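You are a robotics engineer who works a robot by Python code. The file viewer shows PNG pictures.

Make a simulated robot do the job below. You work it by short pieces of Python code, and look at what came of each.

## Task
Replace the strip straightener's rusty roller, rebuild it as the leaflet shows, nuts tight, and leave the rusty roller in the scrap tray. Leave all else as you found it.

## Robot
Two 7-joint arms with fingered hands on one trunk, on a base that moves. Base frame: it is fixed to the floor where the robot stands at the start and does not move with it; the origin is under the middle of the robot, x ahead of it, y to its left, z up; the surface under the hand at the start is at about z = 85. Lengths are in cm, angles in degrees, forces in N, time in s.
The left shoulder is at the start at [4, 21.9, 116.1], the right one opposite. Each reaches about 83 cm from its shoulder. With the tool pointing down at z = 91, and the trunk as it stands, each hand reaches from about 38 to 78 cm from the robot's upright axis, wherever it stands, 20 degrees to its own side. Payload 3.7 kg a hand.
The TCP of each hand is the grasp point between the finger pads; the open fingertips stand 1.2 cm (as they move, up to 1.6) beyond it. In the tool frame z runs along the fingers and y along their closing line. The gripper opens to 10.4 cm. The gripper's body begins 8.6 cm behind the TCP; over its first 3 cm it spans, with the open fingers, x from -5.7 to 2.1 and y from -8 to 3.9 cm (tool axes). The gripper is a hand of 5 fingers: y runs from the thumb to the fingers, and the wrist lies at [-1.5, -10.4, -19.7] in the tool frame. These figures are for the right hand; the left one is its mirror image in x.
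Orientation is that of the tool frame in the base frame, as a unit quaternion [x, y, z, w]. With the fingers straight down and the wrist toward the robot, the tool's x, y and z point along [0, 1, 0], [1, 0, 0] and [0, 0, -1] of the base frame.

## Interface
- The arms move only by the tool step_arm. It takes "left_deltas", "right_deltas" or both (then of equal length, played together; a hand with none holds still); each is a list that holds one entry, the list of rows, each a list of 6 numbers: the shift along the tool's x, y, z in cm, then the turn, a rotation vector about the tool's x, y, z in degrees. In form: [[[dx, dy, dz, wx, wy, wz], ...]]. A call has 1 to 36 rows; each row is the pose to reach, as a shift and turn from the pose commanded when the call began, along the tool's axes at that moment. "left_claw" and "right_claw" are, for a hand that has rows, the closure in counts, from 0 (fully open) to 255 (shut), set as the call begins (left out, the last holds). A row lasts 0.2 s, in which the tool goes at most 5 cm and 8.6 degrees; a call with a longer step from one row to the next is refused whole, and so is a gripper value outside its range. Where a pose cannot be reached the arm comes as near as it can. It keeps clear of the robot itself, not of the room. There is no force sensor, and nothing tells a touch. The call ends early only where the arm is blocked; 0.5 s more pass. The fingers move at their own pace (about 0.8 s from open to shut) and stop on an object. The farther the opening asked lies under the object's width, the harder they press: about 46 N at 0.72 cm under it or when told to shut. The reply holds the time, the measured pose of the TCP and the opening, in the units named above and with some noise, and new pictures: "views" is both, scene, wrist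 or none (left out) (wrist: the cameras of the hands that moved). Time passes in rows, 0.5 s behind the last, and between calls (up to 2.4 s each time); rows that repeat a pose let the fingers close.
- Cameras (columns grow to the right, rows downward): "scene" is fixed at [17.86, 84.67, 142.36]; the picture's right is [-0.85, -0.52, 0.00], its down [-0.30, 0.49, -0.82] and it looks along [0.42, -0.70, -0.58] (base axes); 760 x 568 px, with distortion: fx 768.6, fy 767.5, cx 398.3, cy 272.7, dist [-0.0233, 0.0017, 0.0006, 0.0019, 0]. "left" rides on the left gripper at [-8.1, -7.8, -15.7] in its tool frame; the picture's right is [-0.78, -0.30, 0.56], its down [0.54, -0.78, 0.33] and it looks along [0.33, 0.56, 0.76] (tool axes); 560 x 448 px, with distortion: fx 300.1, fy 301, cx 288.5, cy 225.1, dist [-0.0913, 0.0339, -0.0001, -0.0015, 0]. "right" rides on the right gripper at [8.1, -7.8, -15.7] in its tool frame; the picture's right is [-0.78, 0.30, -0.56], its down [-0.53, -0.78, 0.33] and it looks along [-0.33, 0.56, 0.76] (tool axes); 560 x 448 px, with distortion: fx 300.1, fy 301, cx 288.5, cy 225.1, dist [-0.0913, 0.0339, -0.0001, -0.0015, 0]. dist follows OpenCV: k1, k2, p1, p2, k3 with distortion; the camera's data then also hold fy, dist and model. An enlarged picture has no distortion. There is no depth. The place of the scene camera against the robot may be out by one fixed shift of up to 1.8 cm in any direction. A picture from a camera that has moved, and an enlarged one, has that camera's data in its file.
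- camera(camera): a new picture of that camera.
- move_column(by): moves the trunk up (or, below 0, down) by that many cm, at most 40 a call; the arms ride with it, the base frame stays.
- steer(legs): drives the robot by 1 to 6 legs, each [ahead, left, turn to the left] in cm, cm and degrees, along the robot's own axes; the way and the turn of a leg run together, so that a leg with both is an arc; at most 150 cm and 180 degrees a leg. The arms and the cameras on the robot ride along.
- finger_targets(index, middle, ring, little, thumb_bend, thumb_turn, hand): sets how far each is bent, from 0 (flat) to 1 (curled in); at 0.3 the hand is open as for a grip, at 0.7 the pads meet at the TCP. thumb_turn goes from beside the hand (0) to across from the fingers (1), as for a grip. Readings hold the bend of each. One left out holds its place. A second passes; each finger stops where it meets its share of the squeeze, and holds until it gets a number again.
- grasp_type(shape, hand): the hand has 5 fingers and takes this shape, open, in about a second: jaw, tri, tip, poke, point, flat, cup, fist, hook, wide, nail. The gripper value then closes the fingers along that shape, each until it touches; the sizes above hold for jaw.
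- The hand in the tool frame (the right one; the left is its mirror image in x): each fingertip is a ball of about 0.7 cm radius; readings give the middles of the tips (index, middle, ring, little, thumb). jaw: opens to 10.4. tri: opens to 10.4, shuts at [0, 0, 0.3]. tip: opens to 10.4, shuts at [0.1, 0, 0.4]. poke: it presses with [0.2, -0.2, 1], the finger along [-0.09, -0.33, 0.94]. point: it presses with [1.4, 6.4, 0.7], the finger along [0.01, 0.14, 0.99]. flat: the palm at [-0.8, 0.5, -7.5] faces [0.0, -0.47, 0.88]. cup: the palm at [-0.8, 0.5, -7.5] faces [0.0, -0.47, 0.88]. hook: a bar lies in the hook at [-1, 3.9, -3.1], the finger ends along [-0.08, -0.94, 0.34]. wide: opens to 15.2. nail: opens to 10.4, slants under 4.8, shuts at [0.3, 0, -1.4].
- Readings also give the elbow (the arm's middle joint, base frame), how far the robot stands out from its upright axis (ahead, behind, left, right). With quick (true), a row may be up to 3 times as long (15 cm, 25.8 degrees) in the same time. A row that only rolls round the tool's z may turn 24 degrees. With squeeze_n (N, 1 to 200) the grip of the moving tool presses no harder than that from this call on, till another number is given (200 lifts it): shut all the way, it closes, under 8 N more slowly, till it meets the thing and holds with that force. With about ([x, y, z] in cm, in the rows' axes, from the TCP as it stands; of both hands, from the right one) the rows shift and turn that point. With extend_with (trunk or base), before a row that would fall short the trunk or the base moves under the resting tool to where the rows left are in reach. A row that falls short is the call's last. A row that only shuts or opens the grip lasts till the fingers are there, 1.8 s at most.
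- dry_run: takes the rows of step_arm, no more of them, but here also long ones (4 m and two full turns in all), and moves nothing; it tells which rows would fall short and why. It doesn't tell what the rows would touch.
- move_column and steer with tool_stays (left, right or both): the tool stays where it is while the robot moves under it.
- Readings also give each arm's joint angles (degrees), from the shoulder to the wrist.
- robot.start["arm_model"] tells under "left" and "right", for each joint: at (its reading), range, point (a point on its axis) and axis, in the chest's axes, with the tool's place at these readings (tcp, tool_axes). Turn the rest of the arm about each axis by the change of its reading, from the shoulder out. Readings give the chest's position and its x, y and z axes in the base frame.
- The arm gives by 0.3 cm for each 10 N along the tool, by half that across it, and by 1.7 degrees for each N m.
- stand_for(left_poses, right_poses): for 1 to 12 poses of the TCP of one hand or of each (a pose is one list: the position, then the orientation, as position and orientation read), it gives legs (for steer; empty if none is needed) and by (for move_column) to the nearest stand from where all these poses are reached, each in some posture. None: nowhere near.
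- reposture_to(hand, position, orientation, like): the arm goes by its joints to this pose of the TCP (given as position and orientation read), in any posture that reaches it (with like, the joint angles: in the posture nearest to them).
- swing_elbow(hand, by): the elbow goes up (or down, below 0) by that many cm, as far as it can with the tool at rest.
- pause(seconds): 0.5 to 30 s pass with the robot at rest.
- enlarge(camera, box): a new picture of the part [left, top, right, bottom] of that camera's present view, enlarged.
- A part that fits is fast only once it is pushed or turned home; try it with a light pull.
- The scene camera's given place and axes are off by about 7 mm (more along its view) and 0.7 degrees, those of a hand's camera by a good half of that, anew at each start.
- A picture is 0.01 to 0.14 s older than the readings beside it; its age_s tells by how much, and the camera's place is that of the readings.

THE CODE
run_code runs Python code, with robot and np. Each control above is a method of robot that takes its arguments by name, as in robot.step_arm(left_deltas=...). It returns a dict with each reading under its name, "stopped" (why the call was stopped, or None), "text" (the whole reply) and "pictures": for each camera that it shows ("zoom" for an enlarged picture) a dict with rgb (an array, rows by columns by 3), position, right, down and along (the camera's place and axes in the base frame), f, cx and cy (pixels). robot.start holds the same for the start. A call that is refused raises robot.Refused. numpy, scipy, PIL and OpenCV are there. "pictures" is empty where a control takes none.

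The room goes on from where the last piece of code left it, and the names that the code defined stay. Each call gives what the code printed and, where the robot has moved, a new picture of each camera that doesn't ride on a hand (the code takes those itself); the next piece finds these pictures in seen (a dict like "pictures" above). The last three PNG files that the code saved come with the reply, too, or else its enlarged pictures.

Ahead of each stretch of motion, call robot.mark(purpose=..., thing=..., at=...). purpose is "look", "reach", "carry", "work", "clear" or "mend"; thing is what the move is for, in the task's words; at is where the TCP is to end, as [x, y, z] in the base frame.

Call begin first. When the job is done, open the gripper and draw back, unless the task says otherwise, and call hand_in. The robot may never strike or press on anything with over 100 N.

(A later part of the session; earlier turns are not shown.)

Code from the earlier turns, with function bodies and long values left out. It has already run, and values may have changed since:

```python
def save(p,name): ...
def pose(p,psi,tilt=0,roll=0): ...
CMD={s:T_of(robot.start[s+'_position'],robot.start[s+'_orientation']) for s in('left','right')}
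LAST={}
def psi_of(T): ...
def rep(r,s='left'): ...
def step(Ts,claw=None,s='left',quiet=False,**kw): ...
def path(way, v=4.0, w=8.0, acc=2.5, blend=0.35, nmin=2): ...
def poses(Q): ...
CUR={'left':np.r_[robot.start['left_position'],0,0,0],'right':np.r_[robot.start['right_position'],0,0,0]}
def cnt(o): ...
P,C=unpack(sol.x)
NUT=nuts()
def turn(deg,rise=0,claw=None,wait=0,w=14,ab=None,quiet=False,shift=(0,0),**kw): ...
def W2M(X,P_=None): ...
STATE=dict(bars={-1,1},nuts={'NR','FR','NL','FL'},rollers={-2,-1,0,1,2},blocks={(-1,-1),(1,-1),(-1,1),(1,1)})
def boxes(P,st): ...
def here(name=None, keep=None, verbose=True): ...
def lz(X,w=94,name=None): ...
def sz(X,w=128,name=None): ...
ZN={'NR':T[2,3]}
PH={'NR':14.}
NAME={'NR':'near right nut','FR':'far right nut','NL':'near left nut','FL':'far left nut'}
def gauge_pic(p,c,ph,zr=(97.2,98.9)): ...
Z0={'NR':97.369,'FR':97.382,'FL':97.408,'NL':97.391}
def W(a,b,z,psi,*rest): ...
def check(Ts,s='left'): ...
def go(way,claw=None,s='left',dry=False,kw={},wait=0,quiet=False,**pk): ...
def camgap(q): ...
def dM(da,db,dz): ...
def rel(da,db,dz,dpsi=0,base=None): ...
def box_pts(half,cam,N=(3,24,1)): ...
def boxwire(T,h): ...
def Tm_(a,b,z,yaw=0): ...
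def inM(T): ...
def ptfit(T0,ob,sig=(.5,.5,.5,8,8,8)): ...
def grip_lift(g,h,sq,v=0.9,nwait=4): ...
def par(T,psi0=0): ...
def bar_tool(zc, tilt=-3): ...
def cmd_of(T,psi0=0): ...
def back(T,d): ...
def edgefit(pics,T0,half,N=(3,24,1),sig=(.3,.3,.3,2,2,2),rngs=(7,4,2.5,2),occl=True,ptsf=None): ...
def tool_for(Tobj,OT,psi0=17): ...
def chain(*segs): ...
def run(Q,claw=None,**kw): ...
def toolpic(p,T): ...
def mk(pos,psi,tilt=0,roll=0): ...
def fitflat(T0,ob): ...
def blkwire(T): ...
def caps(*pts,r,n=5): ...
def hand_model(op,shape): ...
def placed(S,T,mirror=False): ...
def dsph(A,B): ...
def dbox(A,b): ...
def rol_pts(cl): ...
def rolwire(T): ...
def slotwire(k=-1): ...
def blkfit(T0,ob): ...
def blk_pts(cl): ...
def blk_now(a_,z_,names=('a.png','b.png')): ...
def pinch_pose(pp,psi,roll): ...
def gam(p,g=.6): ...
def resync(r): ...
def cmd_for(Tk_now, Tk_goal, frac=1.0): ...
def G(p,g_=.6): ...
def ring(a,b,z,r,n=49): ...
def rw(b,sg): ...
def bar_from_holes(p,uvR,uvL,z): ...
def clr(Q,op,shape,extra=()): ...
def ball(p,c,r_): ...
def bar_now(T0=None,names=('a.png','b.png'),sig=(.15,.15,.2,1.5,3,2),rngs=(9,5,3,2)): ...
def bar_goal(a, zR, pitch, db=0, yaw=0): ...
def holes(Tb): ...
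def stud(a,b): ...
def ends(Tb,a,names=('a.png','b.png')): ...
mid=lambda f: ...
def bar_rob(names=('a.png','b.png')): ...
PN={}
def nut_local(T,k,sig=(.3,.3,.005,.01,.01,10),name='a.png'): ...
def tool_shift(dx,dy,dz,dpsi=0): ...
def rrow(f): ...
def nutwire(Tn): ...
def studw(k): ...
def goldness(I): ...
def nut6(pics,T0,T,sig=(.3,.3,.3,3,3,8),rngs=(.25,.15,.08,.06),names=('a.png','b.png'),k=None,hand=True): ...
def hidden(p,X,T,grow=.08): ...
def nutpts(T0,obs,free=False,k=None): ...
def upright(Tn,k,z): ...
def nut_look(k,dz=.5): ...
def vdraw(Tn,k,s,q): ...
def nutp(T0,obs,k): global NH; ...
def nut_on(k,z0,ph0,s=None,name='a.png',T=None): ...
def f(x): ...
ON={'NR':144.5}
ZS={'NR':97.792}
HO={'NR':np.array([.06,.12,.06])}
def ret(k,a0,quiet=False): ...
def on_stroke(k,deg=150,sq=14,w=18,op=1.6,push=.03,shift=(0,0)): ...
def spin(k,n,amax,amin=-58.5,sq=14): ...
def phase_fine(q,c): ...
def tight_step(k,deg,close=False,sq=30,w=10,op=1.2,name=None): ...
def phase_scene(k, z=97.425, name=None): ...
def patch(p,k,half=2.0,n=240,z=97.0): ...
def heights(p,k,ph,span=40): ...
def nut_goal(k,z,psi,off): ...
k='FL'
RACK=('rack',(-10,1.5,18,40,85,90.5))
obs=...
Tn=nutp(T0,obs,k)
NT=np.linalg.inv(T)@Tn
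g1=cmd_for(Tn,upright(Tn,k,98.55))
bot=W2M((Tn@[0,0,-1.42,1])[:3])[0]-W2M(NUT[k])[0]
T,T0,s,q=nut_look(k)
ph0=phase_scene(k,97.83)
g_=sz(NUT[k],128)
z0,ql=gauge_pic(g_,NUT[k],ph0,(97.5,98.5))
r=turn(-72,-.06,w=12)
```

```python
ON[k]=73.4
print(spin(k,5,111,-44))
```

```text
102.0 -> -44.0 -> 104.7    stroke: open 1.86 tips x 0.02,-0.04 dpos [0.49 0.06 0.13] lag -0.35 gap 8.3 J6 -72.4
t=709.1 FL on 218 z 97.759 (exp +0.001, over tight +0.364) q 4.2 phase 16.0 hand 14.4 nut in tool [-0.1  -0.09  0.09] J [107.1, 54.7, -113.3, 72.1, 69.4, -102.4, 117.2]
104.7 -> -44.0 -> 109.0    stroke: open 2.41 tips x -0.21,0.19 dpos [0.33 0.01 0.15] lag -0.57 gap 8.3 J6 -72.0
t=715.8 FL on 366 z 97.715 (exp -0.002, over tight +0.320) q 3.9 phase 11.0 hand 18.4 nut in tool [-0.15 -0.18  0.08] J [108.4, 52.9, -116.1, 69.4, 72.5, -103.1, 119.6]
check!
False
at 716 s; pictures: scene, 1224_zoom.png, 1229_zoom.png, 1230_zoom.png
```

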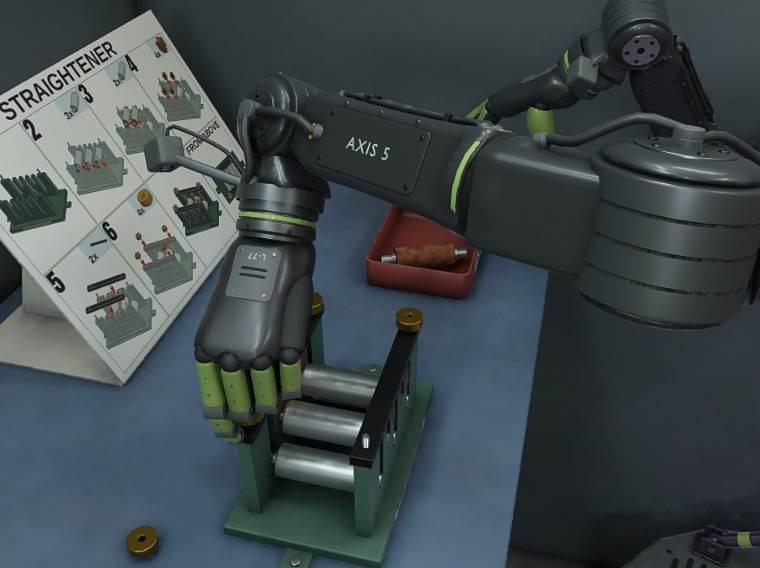

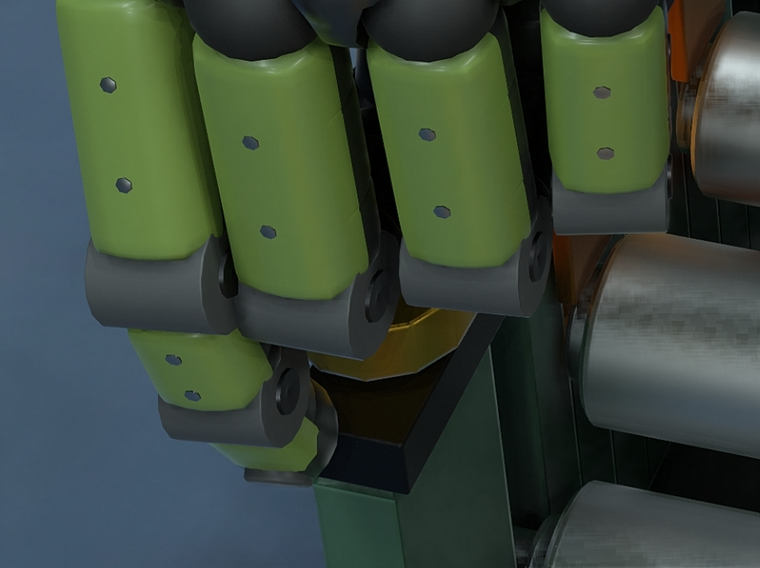

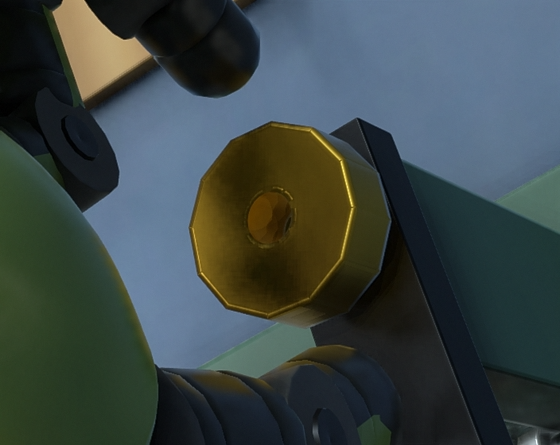

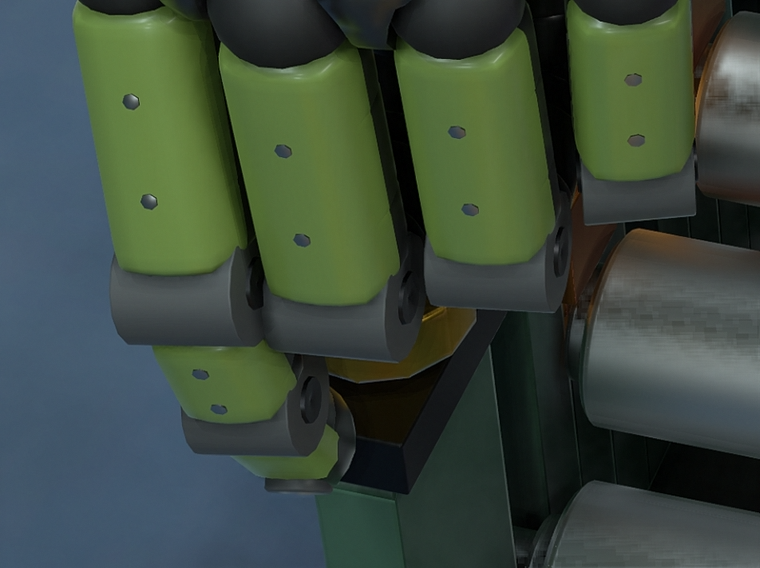

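```python
SH={k:np.array([.15,-.09])}
def ret(k,a0,quiet=False):
    c=CUR['left'];ex=ZS[k]-ON[k]/3600;zc=ex+.035-HO[k][2];sh=SH.get(k,np.zeros(2))
    robot.mark(purpose='reach',thing=NAME[k],at=[*map(float,NUT[k][:2]),float(ex)])
    r=turn(a0-c[3],zc-c[2],claw=cnt(3.9),wait=1,w=22,quiet=True,shift=tuple(sh))
    if r['stopped'] or 'out of reach' in r['text']: raise RuntimeError('stop')
    T=here(verbose=False);l=(np.linalg.inv(T)@np.r_[NUT[k][:2],ex+.035,1])[:3]
    q=lz(NUT[k],110);ph=phase_fine(q,np.r_[NUT[k][:2],ex+.035]);LAST['q']=q
    ON[k]-=(ph-PE[k]+15)%30-15;ex=ZS[k]-ON[k]/3600
    g_=sz(NUT[k],128);LAST['g']=g_;z,ql=gauge_pic(g_,NUT[k],ph,(ex-.25,ex+.5))
    print(f"t={r['time_s']} {k} on {ON[k]:.0f} z {z:.3f} (exp {z-ex:+.3f}) q {ql:.1f} phase {ph:.1f} hand {psi_of(T)%30:.1f} nut in tool {l} J6 {r['left_joint angles'][5]}")
    PH[k]=ph;ZN[k]=z;return z,ph,l
PE={}
def spin(k,n,amax,amin=-58.5,sq=14):
    for i in range(n):
        c=CUR['left'][3];best=None
        for a1 in np.arange(amin,amin+12,.25):
            ph=(PH[k]-(c-a1)+.8)%30;a0=amax-((amax-.4-ph)%30);mis=0
            if amax-a0>27: mis=30-(amax-a0);a0=amax
            sc=(c-a1)+a0-3*mis
            if best is None or sc>best[0]: best=(sc,a1,a0)
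        _,a1,a0=best
        Ts=[pose(CUR['left'][:3],a) for a in np.r_[np.linspace(c,a1,14)[1:],np.linspace(a1,a0,12)[1:]]];ok,t=check(Ts)
        if not ok: print(a1,a0,t);return False
        print(f'{c:.1f} -> {a1:.1f} -> {a0:.1f}',end=' ')
        r=on_stroke(k,c-a1,sq=sq,shift=tuple(-SH.get(k,np.zeros(2))));PE[k]=(PH[k]-(c-a1))%30;z,ph,l=ret(k,a0)
        if abs(z-(ZS[k]-ON[k]/3600))>.03 or np.hypot(*l[:2])>.22: print('check!');return False
    return True
ON[k]=371;robot.mark(purpose='reach',thing=NAME[k],at=[*map(float,NUT[k][:2]),97.72])
r=turn(-7,-.05,w=6,shift=(.15,-.09));HO[k][2]=.1
print(spin(k,4,110,-45))
```

```text
t=716.9 stop=None pos=[51.23 51.81 97.64] psi=101.5 dpos=[ 0.25  0.11 -0.02] drot=[ 0.09  0.24 -0.52] open=3.93 q=[109.0, 54.9, -116.0, 73.3, 70.1, -100.4, 115.4]
102.0 -> -45.0 -> 105.2    stroke: open 2.02 tips x 0.02,-0.12 dpos [0.19 0.02 0.12] lag -0.59 gap 8.2 J6 -72.0
t=723.7 FL on 517 z 97.675 (exp +0.000) q 4.4 phase 15.3 hand 14.6 nut in tool [-0.   -0.04  0.02] J6 -101.7
105.2 -> -45.0 -> 106.3    stroke: open 1.9 tips x -0.12,-0.06 dpos [0.35 0.05 0.18] lag -0.80 gap 8.1 J6 -72.2
t=730.1 FL on 666 z 97.633 (exp -0.000) q 4.4 phase 16.2 hand 15.9 nut in tool [-0.    0.04 -0.04] J6 -102.3
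106.3 -> -45.0 -> 106.1    stroke: open 2.26 tips x -0.12,0.01 dpos [0.33 0.   0.04] lag -0.69 gap 8.1 J6 -72.7
t=736.5 FL on 816 z 97.592 (exp +0.000) q 4.5 phase 15.9 hand 15.6 nut in tool [ 0.02  0.02 -0.06] J6 -101.7
106.1 -> -45.0 -> 106.0    stroke: open 2.16 tips x -0.18,-0.16 dpos [0.34 0.06 0.04] lag -0.59 gap 8.2 J6 -71.8
t=743.4 FL on 965 z 97.551 (exp +0.000) q 4.4 phase 16.7 hand 15.6 nut in tool [0.01 0.02 0.06] J6 -101.7
True
at 743 s; pictures: scene, 1250_zoom.png, 1255_zoom.png, 1256_zoom.png
```

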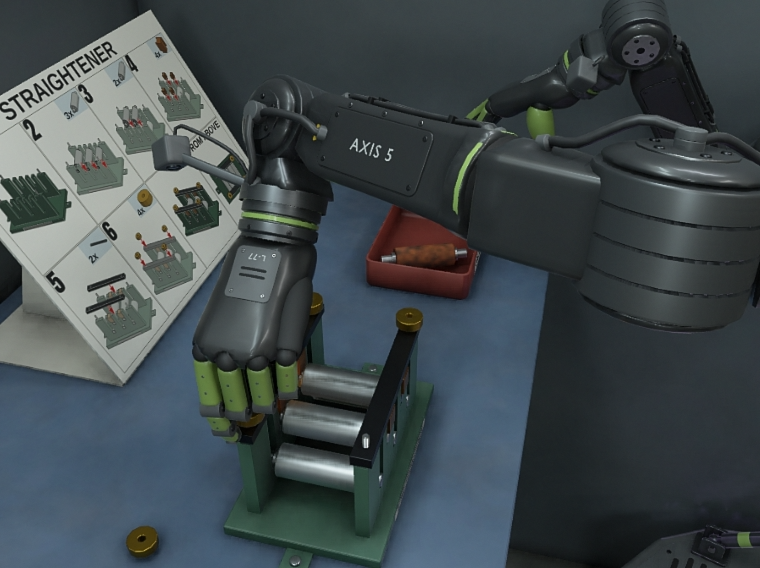

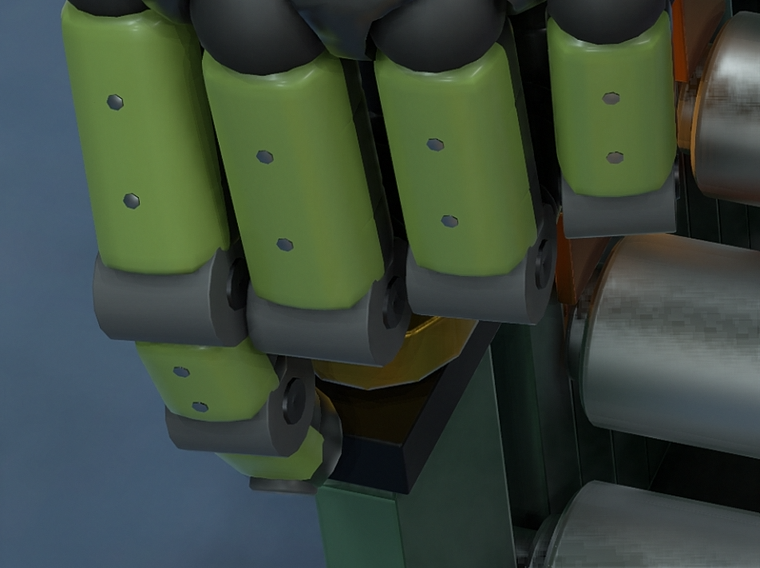

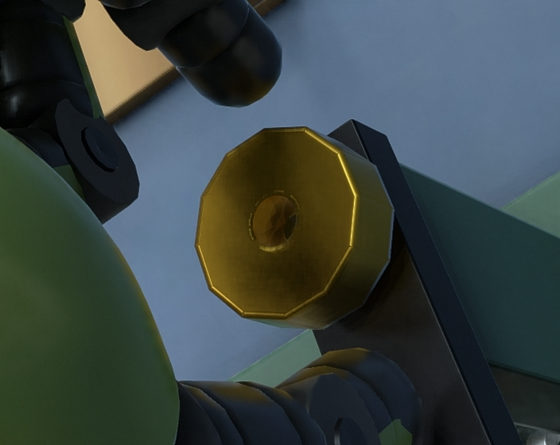

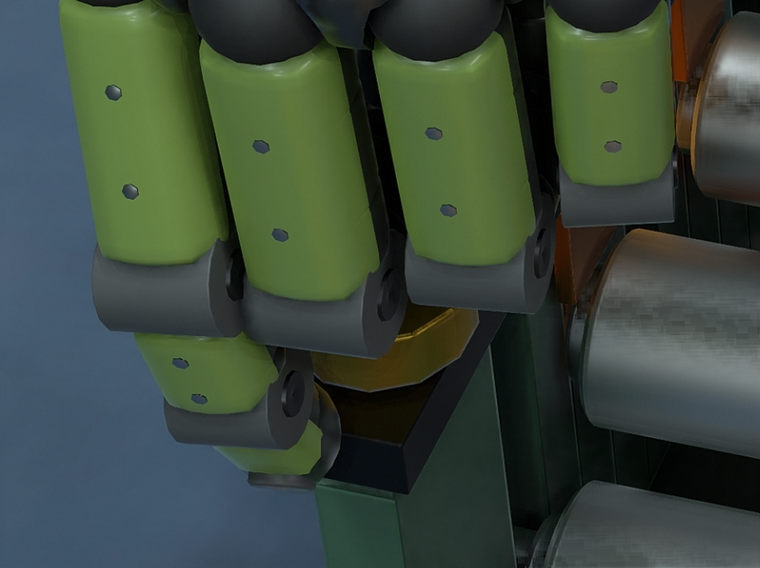

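```python
print(spin(k,3,110,-45))
```

```text
106.0 -> -45.0 -> 106.9    stroke: open 2.08 tips x -0.07,-0.1 dpos [ 0.16 -0.14  0.12] lag -0.59 gap 8.2 J6 -71.7
t=750.1 FL on 1102 z 97.513 (exp +0.000) q 4.4 phase 0.5 hand 16.7 nut in tool [ 0.03 -0.    0.06] J6 -101.9
106.9 -> -45.0 -> 89.8    stroke: open 2.13 tips x 0.02,-0.04 dpos [0.27 0.03 0.17] lag -0.59 gap 8.2 J6 -72.1
t=756.6 FL on 1240 z 97.479 (exp +0.005) q 3.3 phase 11.6 hand 29.7 nut in tool [-0.05  0.02  0.01] J6 -94.4
89.8 -> -45.0 -> 88.1    stroke: open 2.27 tips x -0.07,-0.03 dpos [0.21 0.06 0.  ] lag -0.59 gap 8.2 J6 -71.8
t=762.7 FL on 1366 z 97.445 (exp +0.006) q 4.2 phase 6.3 hand 27.9 nut in tool [-0.01  0.01 -0.05] J6 -92.8
True
at 763 s; pictures: scene, 1269_zoom.png, 1274_zoom.png, 1275_zoom.png
```

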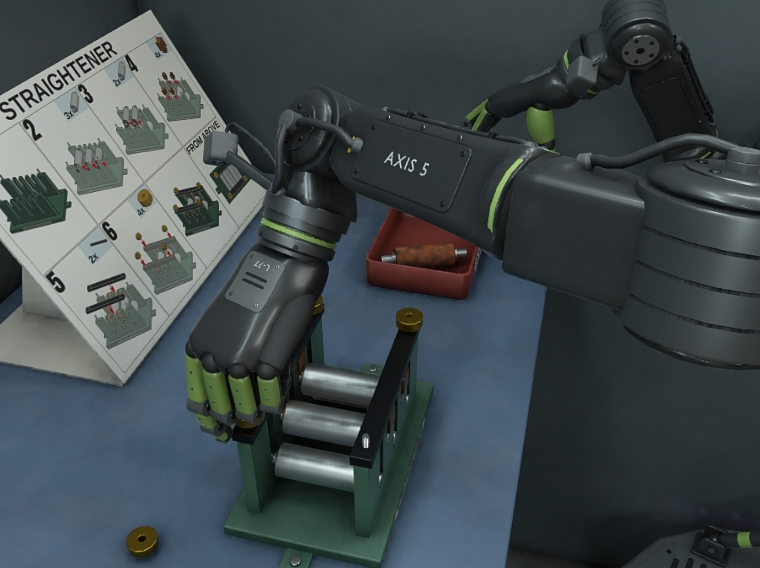

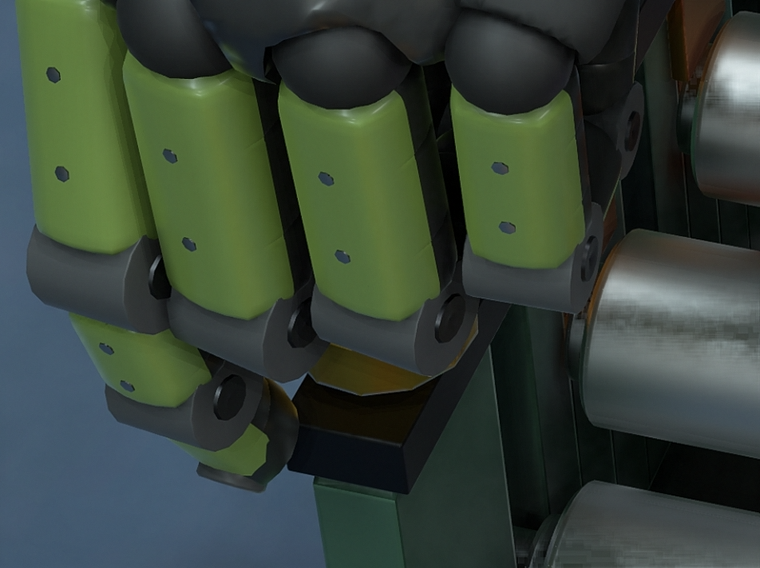

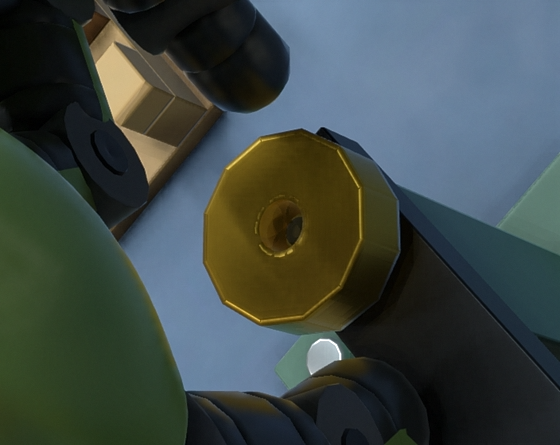

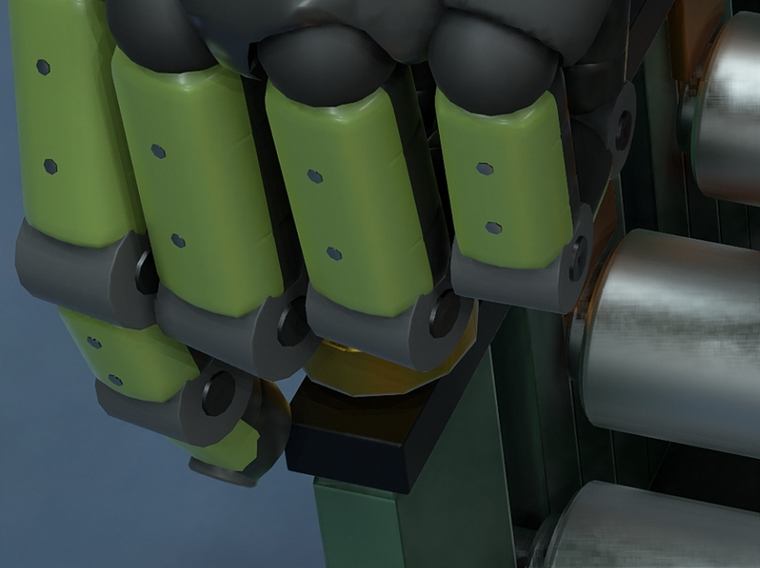

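```python
robot.mark(purpose='reach',thing=NAME[k],at=[*map(float,NUT[k][:2]),97.47])
r=turn(8.7,0,w=7,quiet=True)
r=on_stroke(k,100,sq=22,op=1.4,shift=tuple(-SH[k]*.66));PE[k]=(PH[k]-100)%30
T=here(verbose=False);q=lz(NUT[k],100,'a.png');print('phase at the end',phase_fine(q,np.r_[NUT[k][:2],97.45]),'expected',PE[k],'scene',phase_scene(k,97.45,'b.png'))
```

```text
stroke: open 2.18 tips x -0.06,-0.12 dpos [0.17 0.21 0.04] lag -0.41 gap 10.7 J6 -53.0
phase at the end 28.82785602503912 expected 26.34797297297297 scene 28.50800970694994
at 767 s; pictures: scene, a.png, b.png
```

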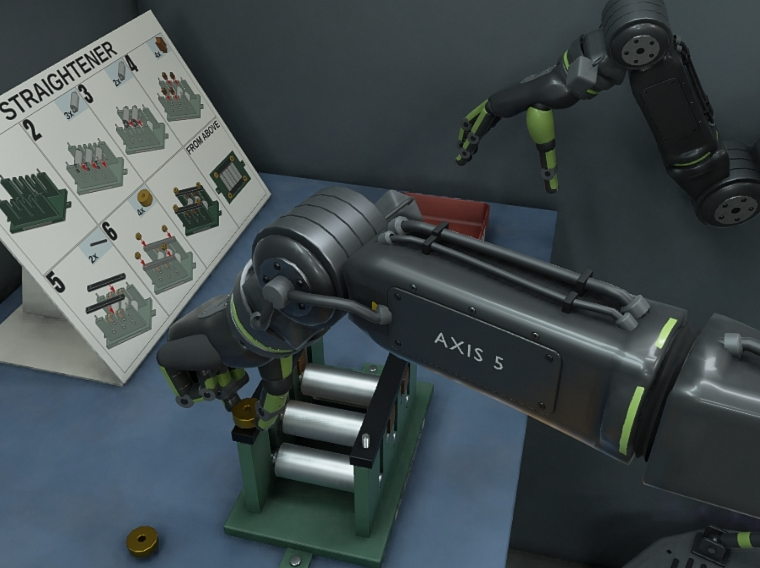

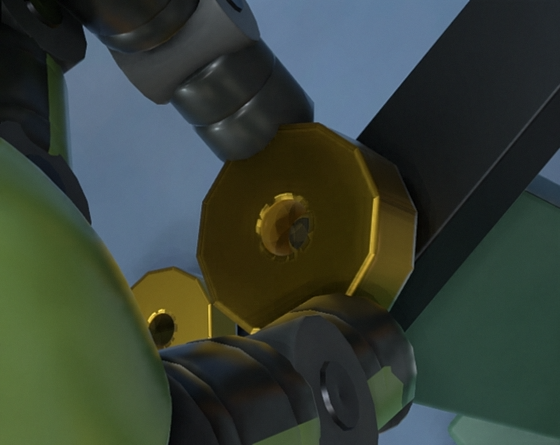

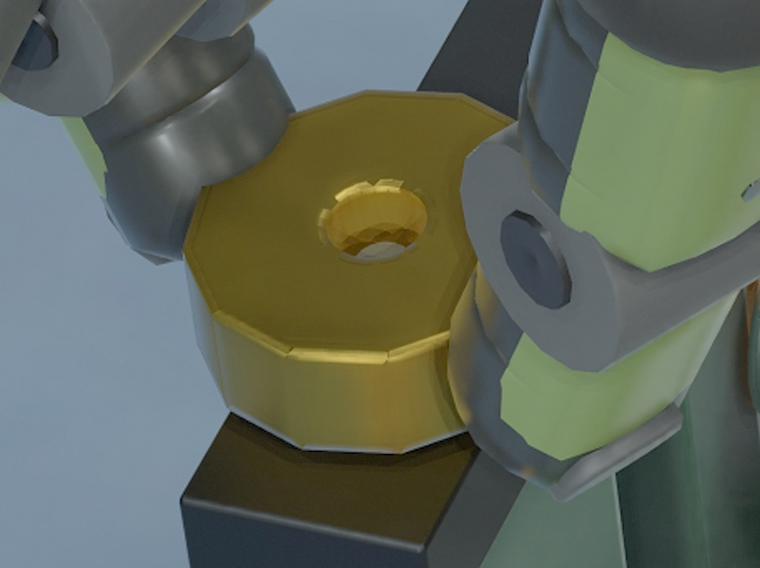

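```python
sh_=SH[k].copy();SH[k]=sh_*.66;z,ph,l=ret(k,91);SH[k]=sh_
robot.mark(purpose='work',thing=NAME[k],at=[*map(float,NUT[k][:2]),97.4])
d,rl=tight_step(k,45,close=True,sq=40,op=1.0,w=9,name='a.png')
n=0;rl0=rl
while rl<13 and n<5:
    d,rl=tight_step(k,15,w=6,name='a.png');n+=1
    if d<6: break
print(phase_scene(k,name='b.png'));rep(LAST['r'])
```

```text
t=769.5 FL on 1463 z 97.411 (exp -0.001) q 3.5 phase 28.6 hand 0.6 nut in tool [-0.04  0.02  0.03] J6 -94.0
t=771.9 psi 46.0 (true 45.9) nut turned 33.1 of 45; total 1497; phase 25.4; nut-hand +9.6; open 1.96 tips [-0.05, 1.83, 0.29] [-0.36, -1.32, 0.21] nut in tool [-0.18  0.23 -0.16]
t=773.4 psi 31.0 (true 30.8) nut turned 14.9 of 15; total 1512; phase 10.5; nut-hand +9.6; open 1.97 tips [-0.05, 1.83, 0.29] [-0.28, -1.47, 0.2] nut in tool [-0.13  0.21 -0.21]
t=774.7 psi 16.0 (true 16.2) nut turned 13.6 of 15; total 1525; phase 26.9; nut-hand +10.7; open 2.01 tips [-0.05, 1.83, 0.29] [-0.21, -1.38, 0.19] nut in tool [-0.11  0.26 -0.17]
t=776.2 psi 1.0 (true 0.8) nut turned 10.1 of 15; total 1535; phase 16.7; nut-hand +16.0; open 2.17 tips [-0.05, 1.72, 0.11] [0.02, -1.36, 0.24] nut in tool [ 0.47  0.26 -0.16]
16.364815045914415
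t=776.2 stop=None pos=[50.93 51.29 97.22] psi=0.6 dpos=[-0.05 -0.41 -0.1 ] drot=[-0.    0.49 -0.35] open=2.17 q=[112.3, 79.8, -112.8, 84.8, 90.2, -53.1, 6.2]
at 776 s; pictures: scene, a.png, b.png
```

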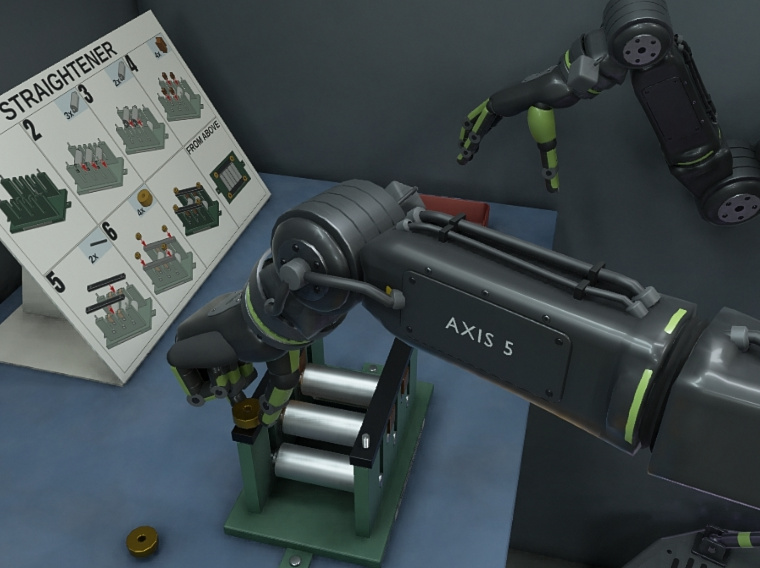

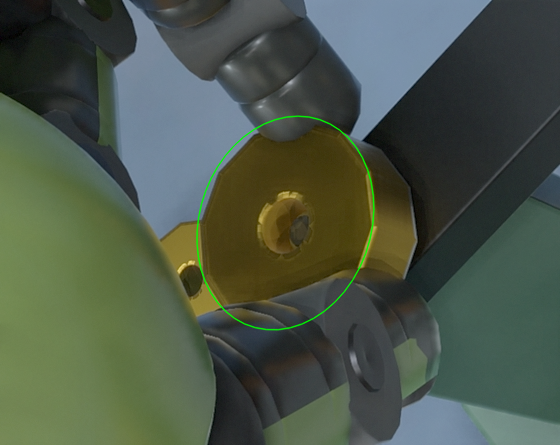

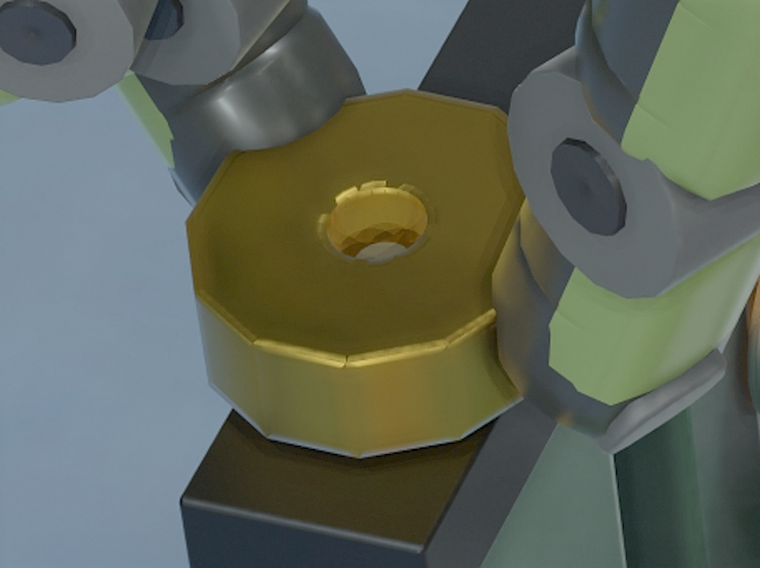

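```python
PE[k]=PH[k];SH[k]=np.array([-.05,.03]);z,ph,l=ret(k,20);SH[k]=sh_
robot.mark(purpose='work',thing=NAME[k],at=[*map(float,NUT[k][:2]),97.4])
p0=phase_scene(k)
d,rl=tight_step(k,18,close=True,sq=46,op=1.0,w=4,name='a.png');print(p0,phase_scene(k,name='b.png'));rep(LAST['r'])
```

```text
t=778.1 FL on 1535 z 97.415 (exp +0.023) q 4.3 phase 16.7 hand 19.6 nut in tool [-0.04 -0.03 -0.02] J6 -57.6
t=780.7 psi 2.0 (true 2.1) nut turned 0.3 of 18; total 1536; phase 16.4; nut-hand +14.3; open 2.42 tips [0.0, 1.97, 0.26] [-0.43, -1.17, 0.13] nut in tool [-0.24  0.45 -0.18]
16.641404801403883 16.231338799242465
t=780.7 stop=None pos=[50.81 51.98 97.27] psi=1.9 dpos=[-0.12  0.25 -0.05] drot=[-0.09  0.73 -0.06] open=2.42 q=[115.3, 79.7, -115.9, 84.5, 90.0, -53.4, 7.3]
at 781 s; pictures: scene, a.png, b.png
```

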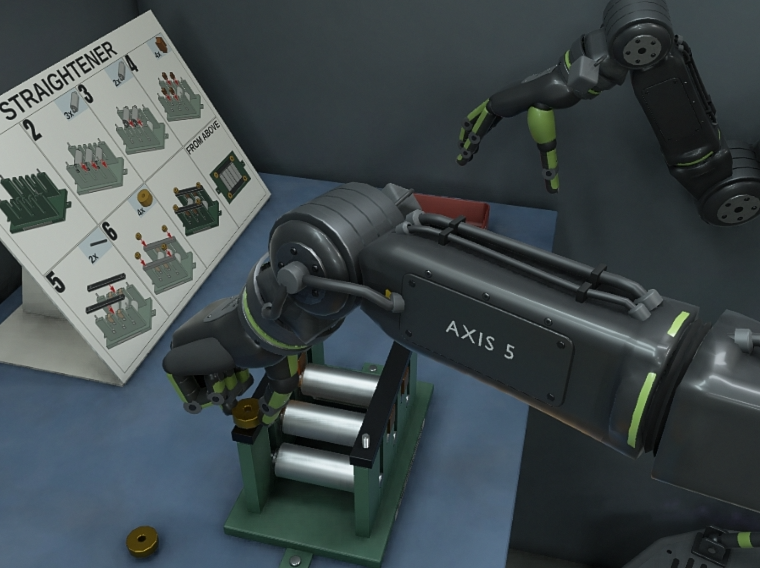

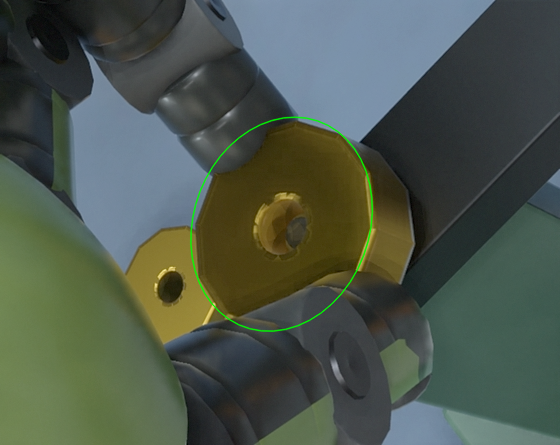

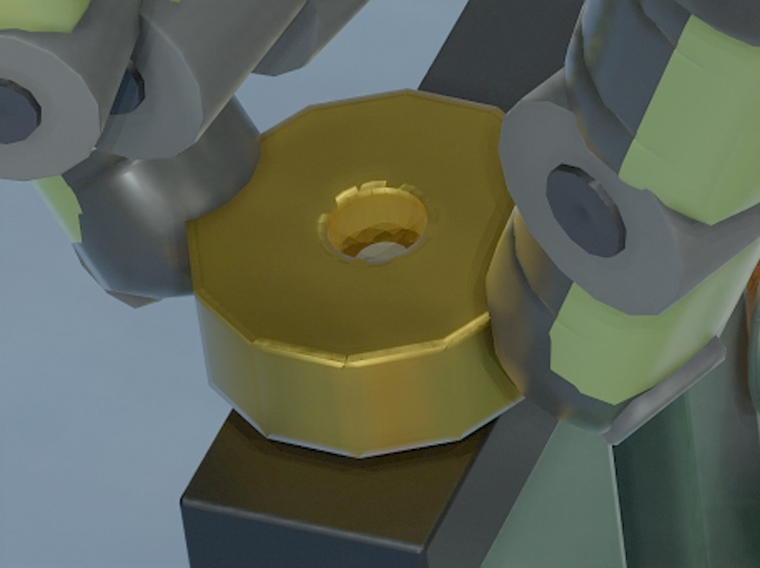

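```python
STATE['nuts'].add('FL');BX=boxes(P,STATE);kp='FL'
k='NL';a_,b_=W2M(PN[k])[0][:2];ps=PH[k]+.4;print(a_,b_,ps)
c=CUR['left'].copy();o_=np.array([.25,0,0,0])
way=[rel(0,0,3.2,dpsi=1),W(12,13.2,100,ps-1),np.array(W(a_,b_,92,ps))-o_,np.array(W(a_,b_,87.3,ps))-o_]
Q=path([c]+way,v=3.2,acc=3,blend=.45)
print([(round(float(d[0]),1)) for d in clr(Q,3.9,'tip',[RACK])],clr([np.array(W(a_,b_,86.3,ps,0,0))],3.9,'tip',[RACK]))
assert go(way,dry=True,v=3.2,acc=3,blend=.45)
robot.mark(purpose='clear',thing=NAME[kp],at=[float(v) for v in way[0][:3]])
r=step([CMD['left']],cnt(3.9))
robot.mark(purpose='reach',thing=NAME[k],at=[float(v) for v in PN[k]])
r=go(way,v=3.2,acc=3,blend=.45)
T=here();Tn,L=nut_local(T,k);print(r['left_fingertips'])
s=sz(PN[k],80);save(G(s,.7),'b.png')
```

```text
12.905067199199745 13.949743121283813 8.375727981411986
[0.2, 0.7, 1.7, 2.4, 3.9, 5.0, 4.9, 4.6, 4.2, 4.0, 3.9] [(np.float64(2.93), ('nut', 'FL'))]
11 every row is in reach
t=782.0 stop=None pos=[51.15 51.76 97.45] psi=1.5 dpos=[0.22 0.03 0.13] drot=[-0.09  0.57 -0.54] open=4.04 q=[115.3, 79.4, -115.7, 84.3, 90.4, -53.2, 6.7]
t=785.2 stop=None pos=[56.7  60.28 87.41] psi=7.5 dpos=[ 0.09 -0.02  0.06] drot=[-0.19  0.31 -0.83] open=4.0 q=[91.9, 63.7, -113.4, 48.0, 115.4, -38.6, -16.2]
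here [56.7  60.28 87.41] psi 7.5 vs reading [0. 0. 0. 0. 0. 0.] vs cmd [ 0.09 -0.02  0.06] n 0 med 0.00
nut [[12.7  14.01 86.47]] phase 7.8 q 0.50 in tool [ 0.06 -0.05  0.94]
[[-0.09, 2.58, 0.42], [0.81, -0.43, -4.66], [2.48, -0.74, -5.48], [3.59, -0.83, -6.12], [0.0, -2.83, 0.26]]
at 785 s; pictures: scene, a.png, b.png
```

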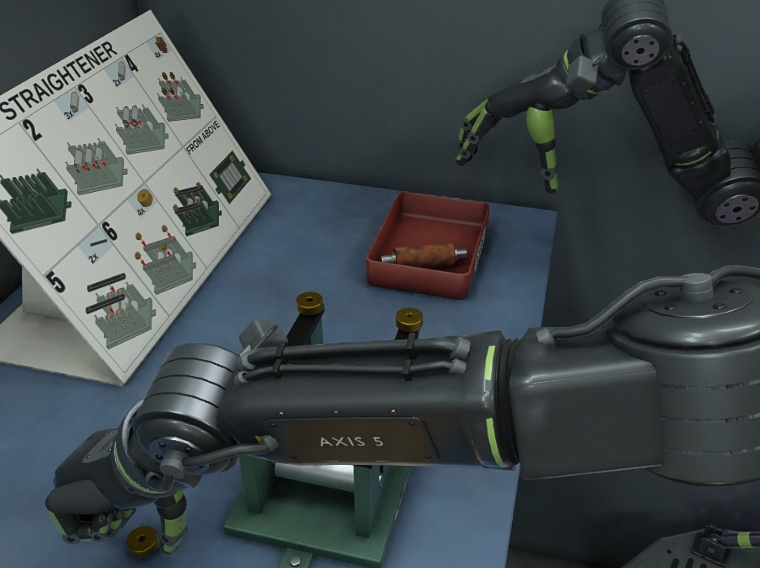

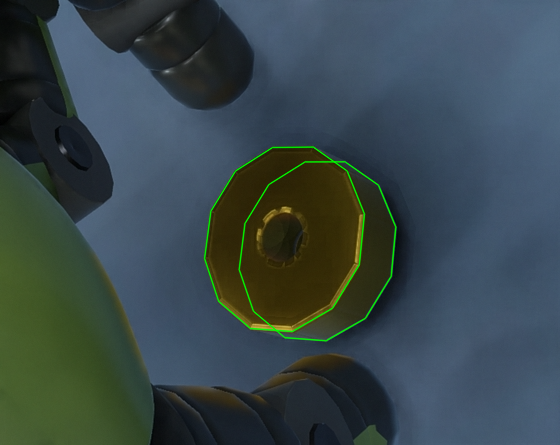

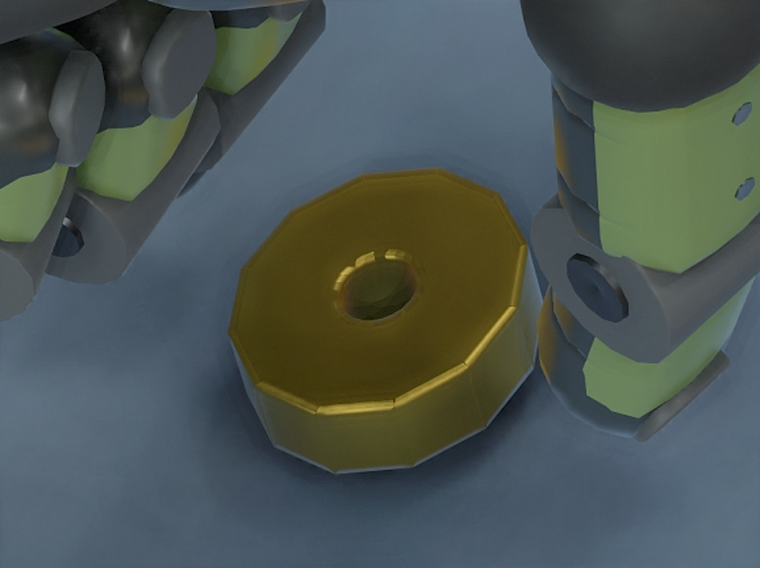

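```python
r=go([tool_shift(L[0,3],L[1,3]+.03,L[2,3]+.14)],claw=cnt(3.4),v=.5,w=3)
T=here();Tn,L=nut_local(T,k);print(r['left_fingertips'])
if -.28<L[2,3]<-.02 and abs(L[0,3])<.13 and abs(L[1,3])<.25:
    r=step([CMD['left']],cnt(1.7),squeeze_n=10)
    T=here();Tn,L=nut_local(T,k);print(r['left_fingertips'])
s=sz(PN[k],80);save(G(s,.7),'b.png')
```

```text
t=786.6 stop=None pos=[56.86 60.22 86.37] psi=7.7 dpos=[ 0.28 -0.14  0.1 ] drot=[-0.11  0.4  -0.67] open=3.53 q=[89.6, 63.2, -112.5, 46.9, 116.6, -37.6, -17.3]
here [56.86 60.22 86.37] psi 7.7 vs reading [0. 0. 0. 0. 0. 0.] vs cmd [ 0.28 -0.14  0.1 ] n 0 med 0.00
nut [[12.91 13.91 86.47]] phase 8.0 q 0.35 in tool [ 0.08  0.02 -0.1 ]
[[-0.07, 2.36, 0.4], [0.98, -0.36, -4.71], [2.48, -0.74, -5.48], [3.71, -0.83, -6.18], [0.02, -2.55, 0.3]]
t=787.7 stop=None pos=[56.89 60.22 86.4 ] psi=7.7 dpos=[ 0.31 -0.14  0.13] drot=[-0.19  0.31 -0.67] open=2.36 q=[89.6, 63.2, -112.5, 46.9, 116.6, -37.6, -17.3]
here [56.89 60.22 86.4 ] psi 7.7 vs reading [0. 0. 0. 0. 0. 0.] vs cmd [ 0.31 -0.14  0.13] n 0 med 0.00
nut [[12.94 13.93 86.47]] phase 8.0 q 0.54 in tool [ 0.1   0.02 -0.07]
[[-0.01, 1.78, 0.33], [0.94, -0.41, -4.87], [2.46, -0.78, -5.79], [3.63, -0.8, -6.33], [-0.04, -1.69, 0.32]]
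at 788 s; pictures: scene, a.png, b.png
```

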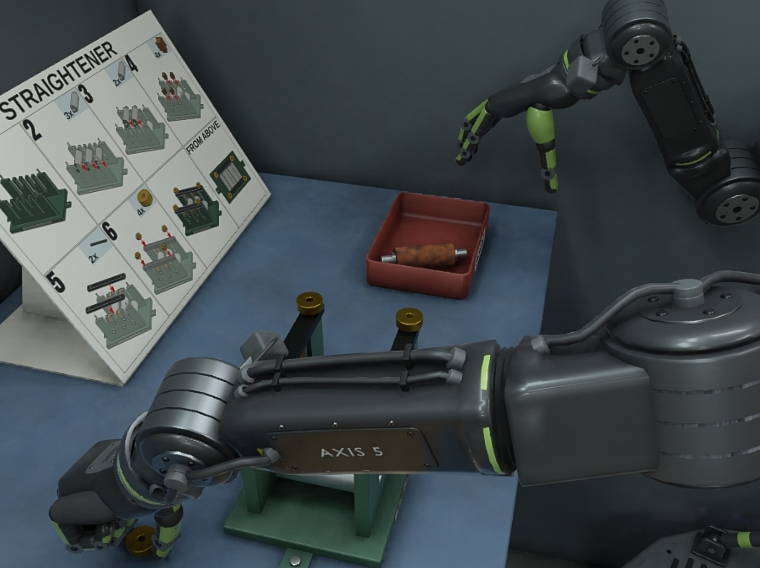

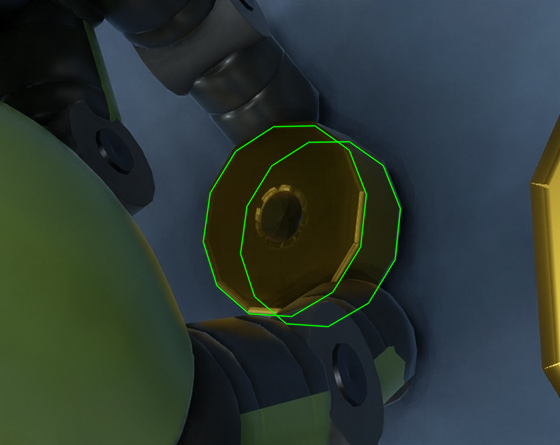

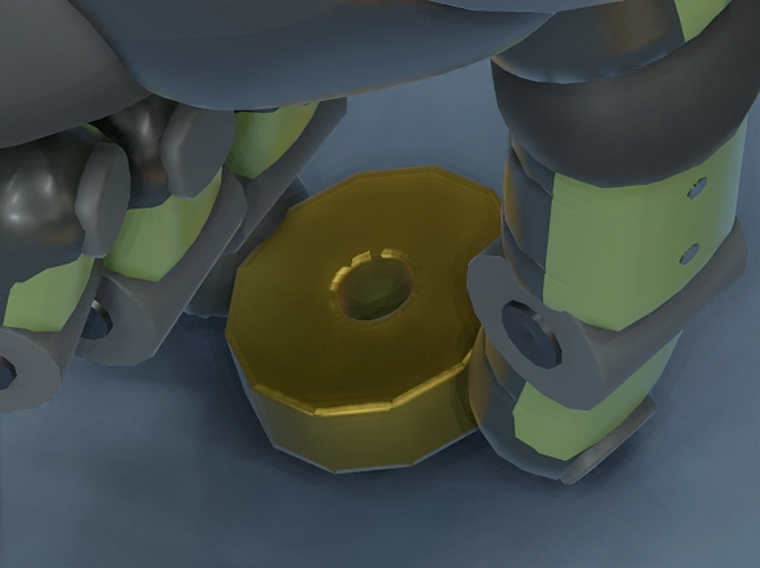

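```python
NT=L.copy();NT[:3,3]=[.06,.02,-.07];c=CUR['left'].copy()
gN=nut_goal(k,98.65,14,(.12,.08,.08))
way=[rel(0,0,2),rel(-.8,-.2,14.3,dpsi=3),[gN[0],gN[1],101.,14],gN]
Q=path([c]+way,v=3,acc=3,blend=.45);print([(round(float(d[0]),1)) for d in clr(Q,2.3,'tip')])
for a0,a1 in((-52,100),(-52,104)):
    Ts=poses(Q[::2])+[pose(gN[:3]-np.array([0,0,1.2]),a) for a in np.r_[np.linspace(14,a0,5),np.linspace(a0,a1,11)[1:],np.linspace(a1,a0,11)[1:]]]
    print(a0,a1,check(Ts)[1][:200])
robot.mark(purpose='carry',thing=NAME[k],at=[*map(float,NUT[k][:2]),97.8])
r=go(way,v=3,acc=3,blend=.45)
T,T0,s,q=nut_look(k);vdraw(T0,k,s,q);print(r['left_fingertips'])
```

```text
[3.4, 4.2, 4.4, 4.9, 5.3, 4.8, 3.8, 2.9, 2.3, 2.6, 2.9, 2.6, 1.3, 1.0]
-52 100 every row is in reach
-52 104 every row is in reach
t=791.4 stop=None pos=[41.79 48.82 98.69] psi=13.3 dpos=[0.07 0.16 0.19] drot=[-0.13  0.39 -0.68] open=2.36 q=[125.4, 96.4, -114.9, 111.3, 72.1, -68.9, 30.9]
here [41.9  48.81 98.68] psi 13.3 vs reading [ 0.11 -0.01 -0.01  0.01 -0.06 -0.  ] vs cmd [0.18 0.15 0.18] n 231 med 0.22
by hand [ 0.08  0.05 98.75] lean [ 0.01 -0.1 ]
[[-0.12, 1.79, 0.41], [0.82, -0.17, -5.9], [2.54, -0.41, -6.58], [3.65, -0.57, -7.08], [-0.11, -1.77, 0.23]]
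at 791 s; pictures: scene, a.png, b.png
```

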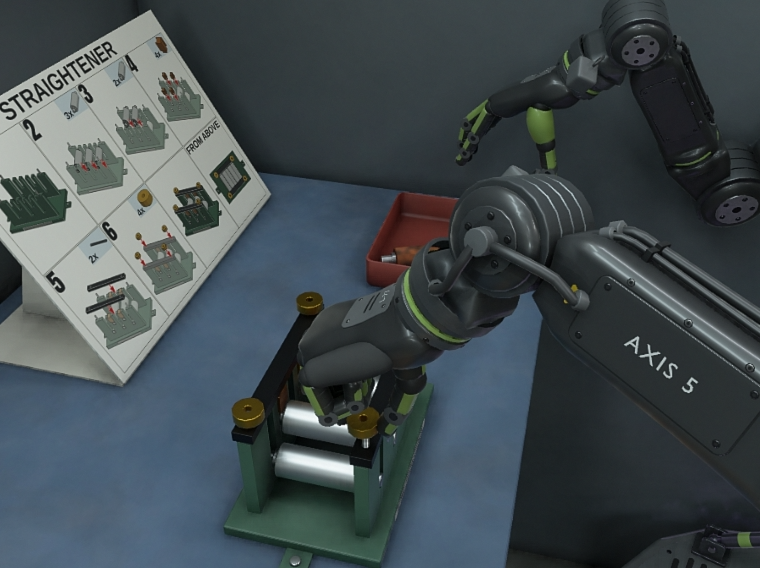

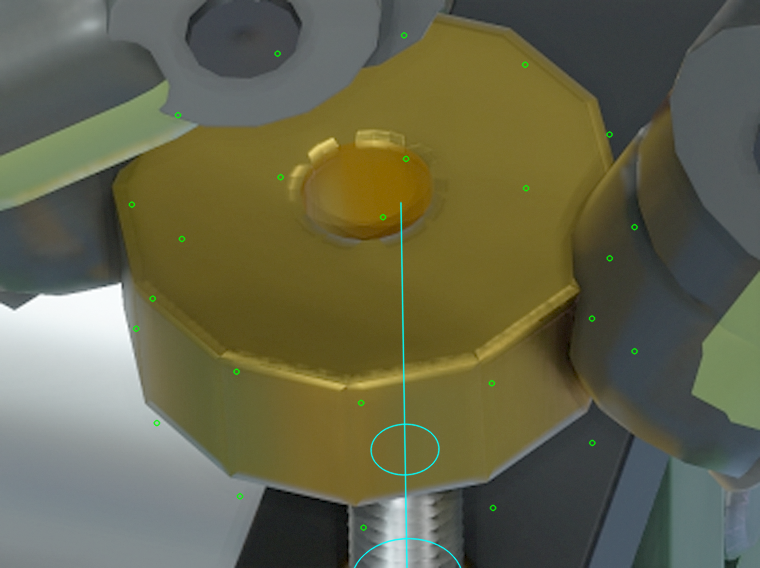

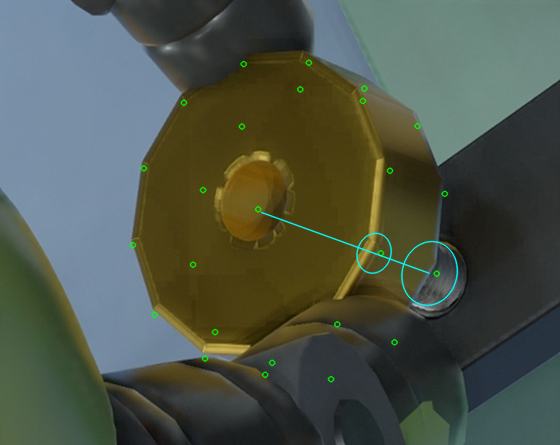

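```python
obs=[(s,'t',[(115,182),(136,282),(223,355),(346,387),(478,358),(576,290),(594,98),(510,29)]),(s,'b',[(146,402),(231,474),(356,505),(488,482),(590,406)]),(s,'h',[(367,188)]),
(q,'t',[(143,156),(135,234),(156,304),(204,348),(183,93),(303,53),(357,91),(381,160),(373,243)]),(q,'b',[(416,113),(443,183),(435,262)]),(q,'h',[(254,200)])]
Tn=nutp(T0,obs,k);NT=np.linalg.inv(T)@Tn;print(NT[:3,3])
bot=W2M((Tn@[0,0,-1.42,1])[:3])[0]-W2M(NUT[k])[0]
r=go([rel(-bot[0]*.85,-bot[1]*.85,98.55-Tn[2,3])],v=.2)
T,T0,s,q=nut_look(k);vdraw(T0,k,s,q);print('mouth',W2M((T0@[0,0,-1.42,1])[:3])[0]-W2M(NUT[k])[0])
```

```text
top [-4.74  7.5  98.85] mouth off [ 0.12 -0.07] z 97.43 lean [1.77 2.86] phase 13.1 dims [0.0, 0.0] rms 3.7
[ 0.01  0.1  -0.16]
t=792.8 stop=None pos=[41.76 48.94 98.39] psi=13.3 dpos=[0.15 0.25 0.19] drot=[-0.22  0.46 -0.68] open=2.36 q=[125.0, 96.6, -115.1, 111.5, 71.8, -68.4, 31.0]
here [41.79 48.85 98.29] psi 13.3 vs reading [ 0.03 -0.09 -0.1   0.05 -0.06 -0.01] vs cmd [0.19 0.16 0.09] n 234 med 0.22
by hand [ 0.07  0.07 98.45] lean [1.86 2.88]
mouth [ 0.02 -0.   -0.39]
at 793 s; pictures: scene, a.png, b.png
```

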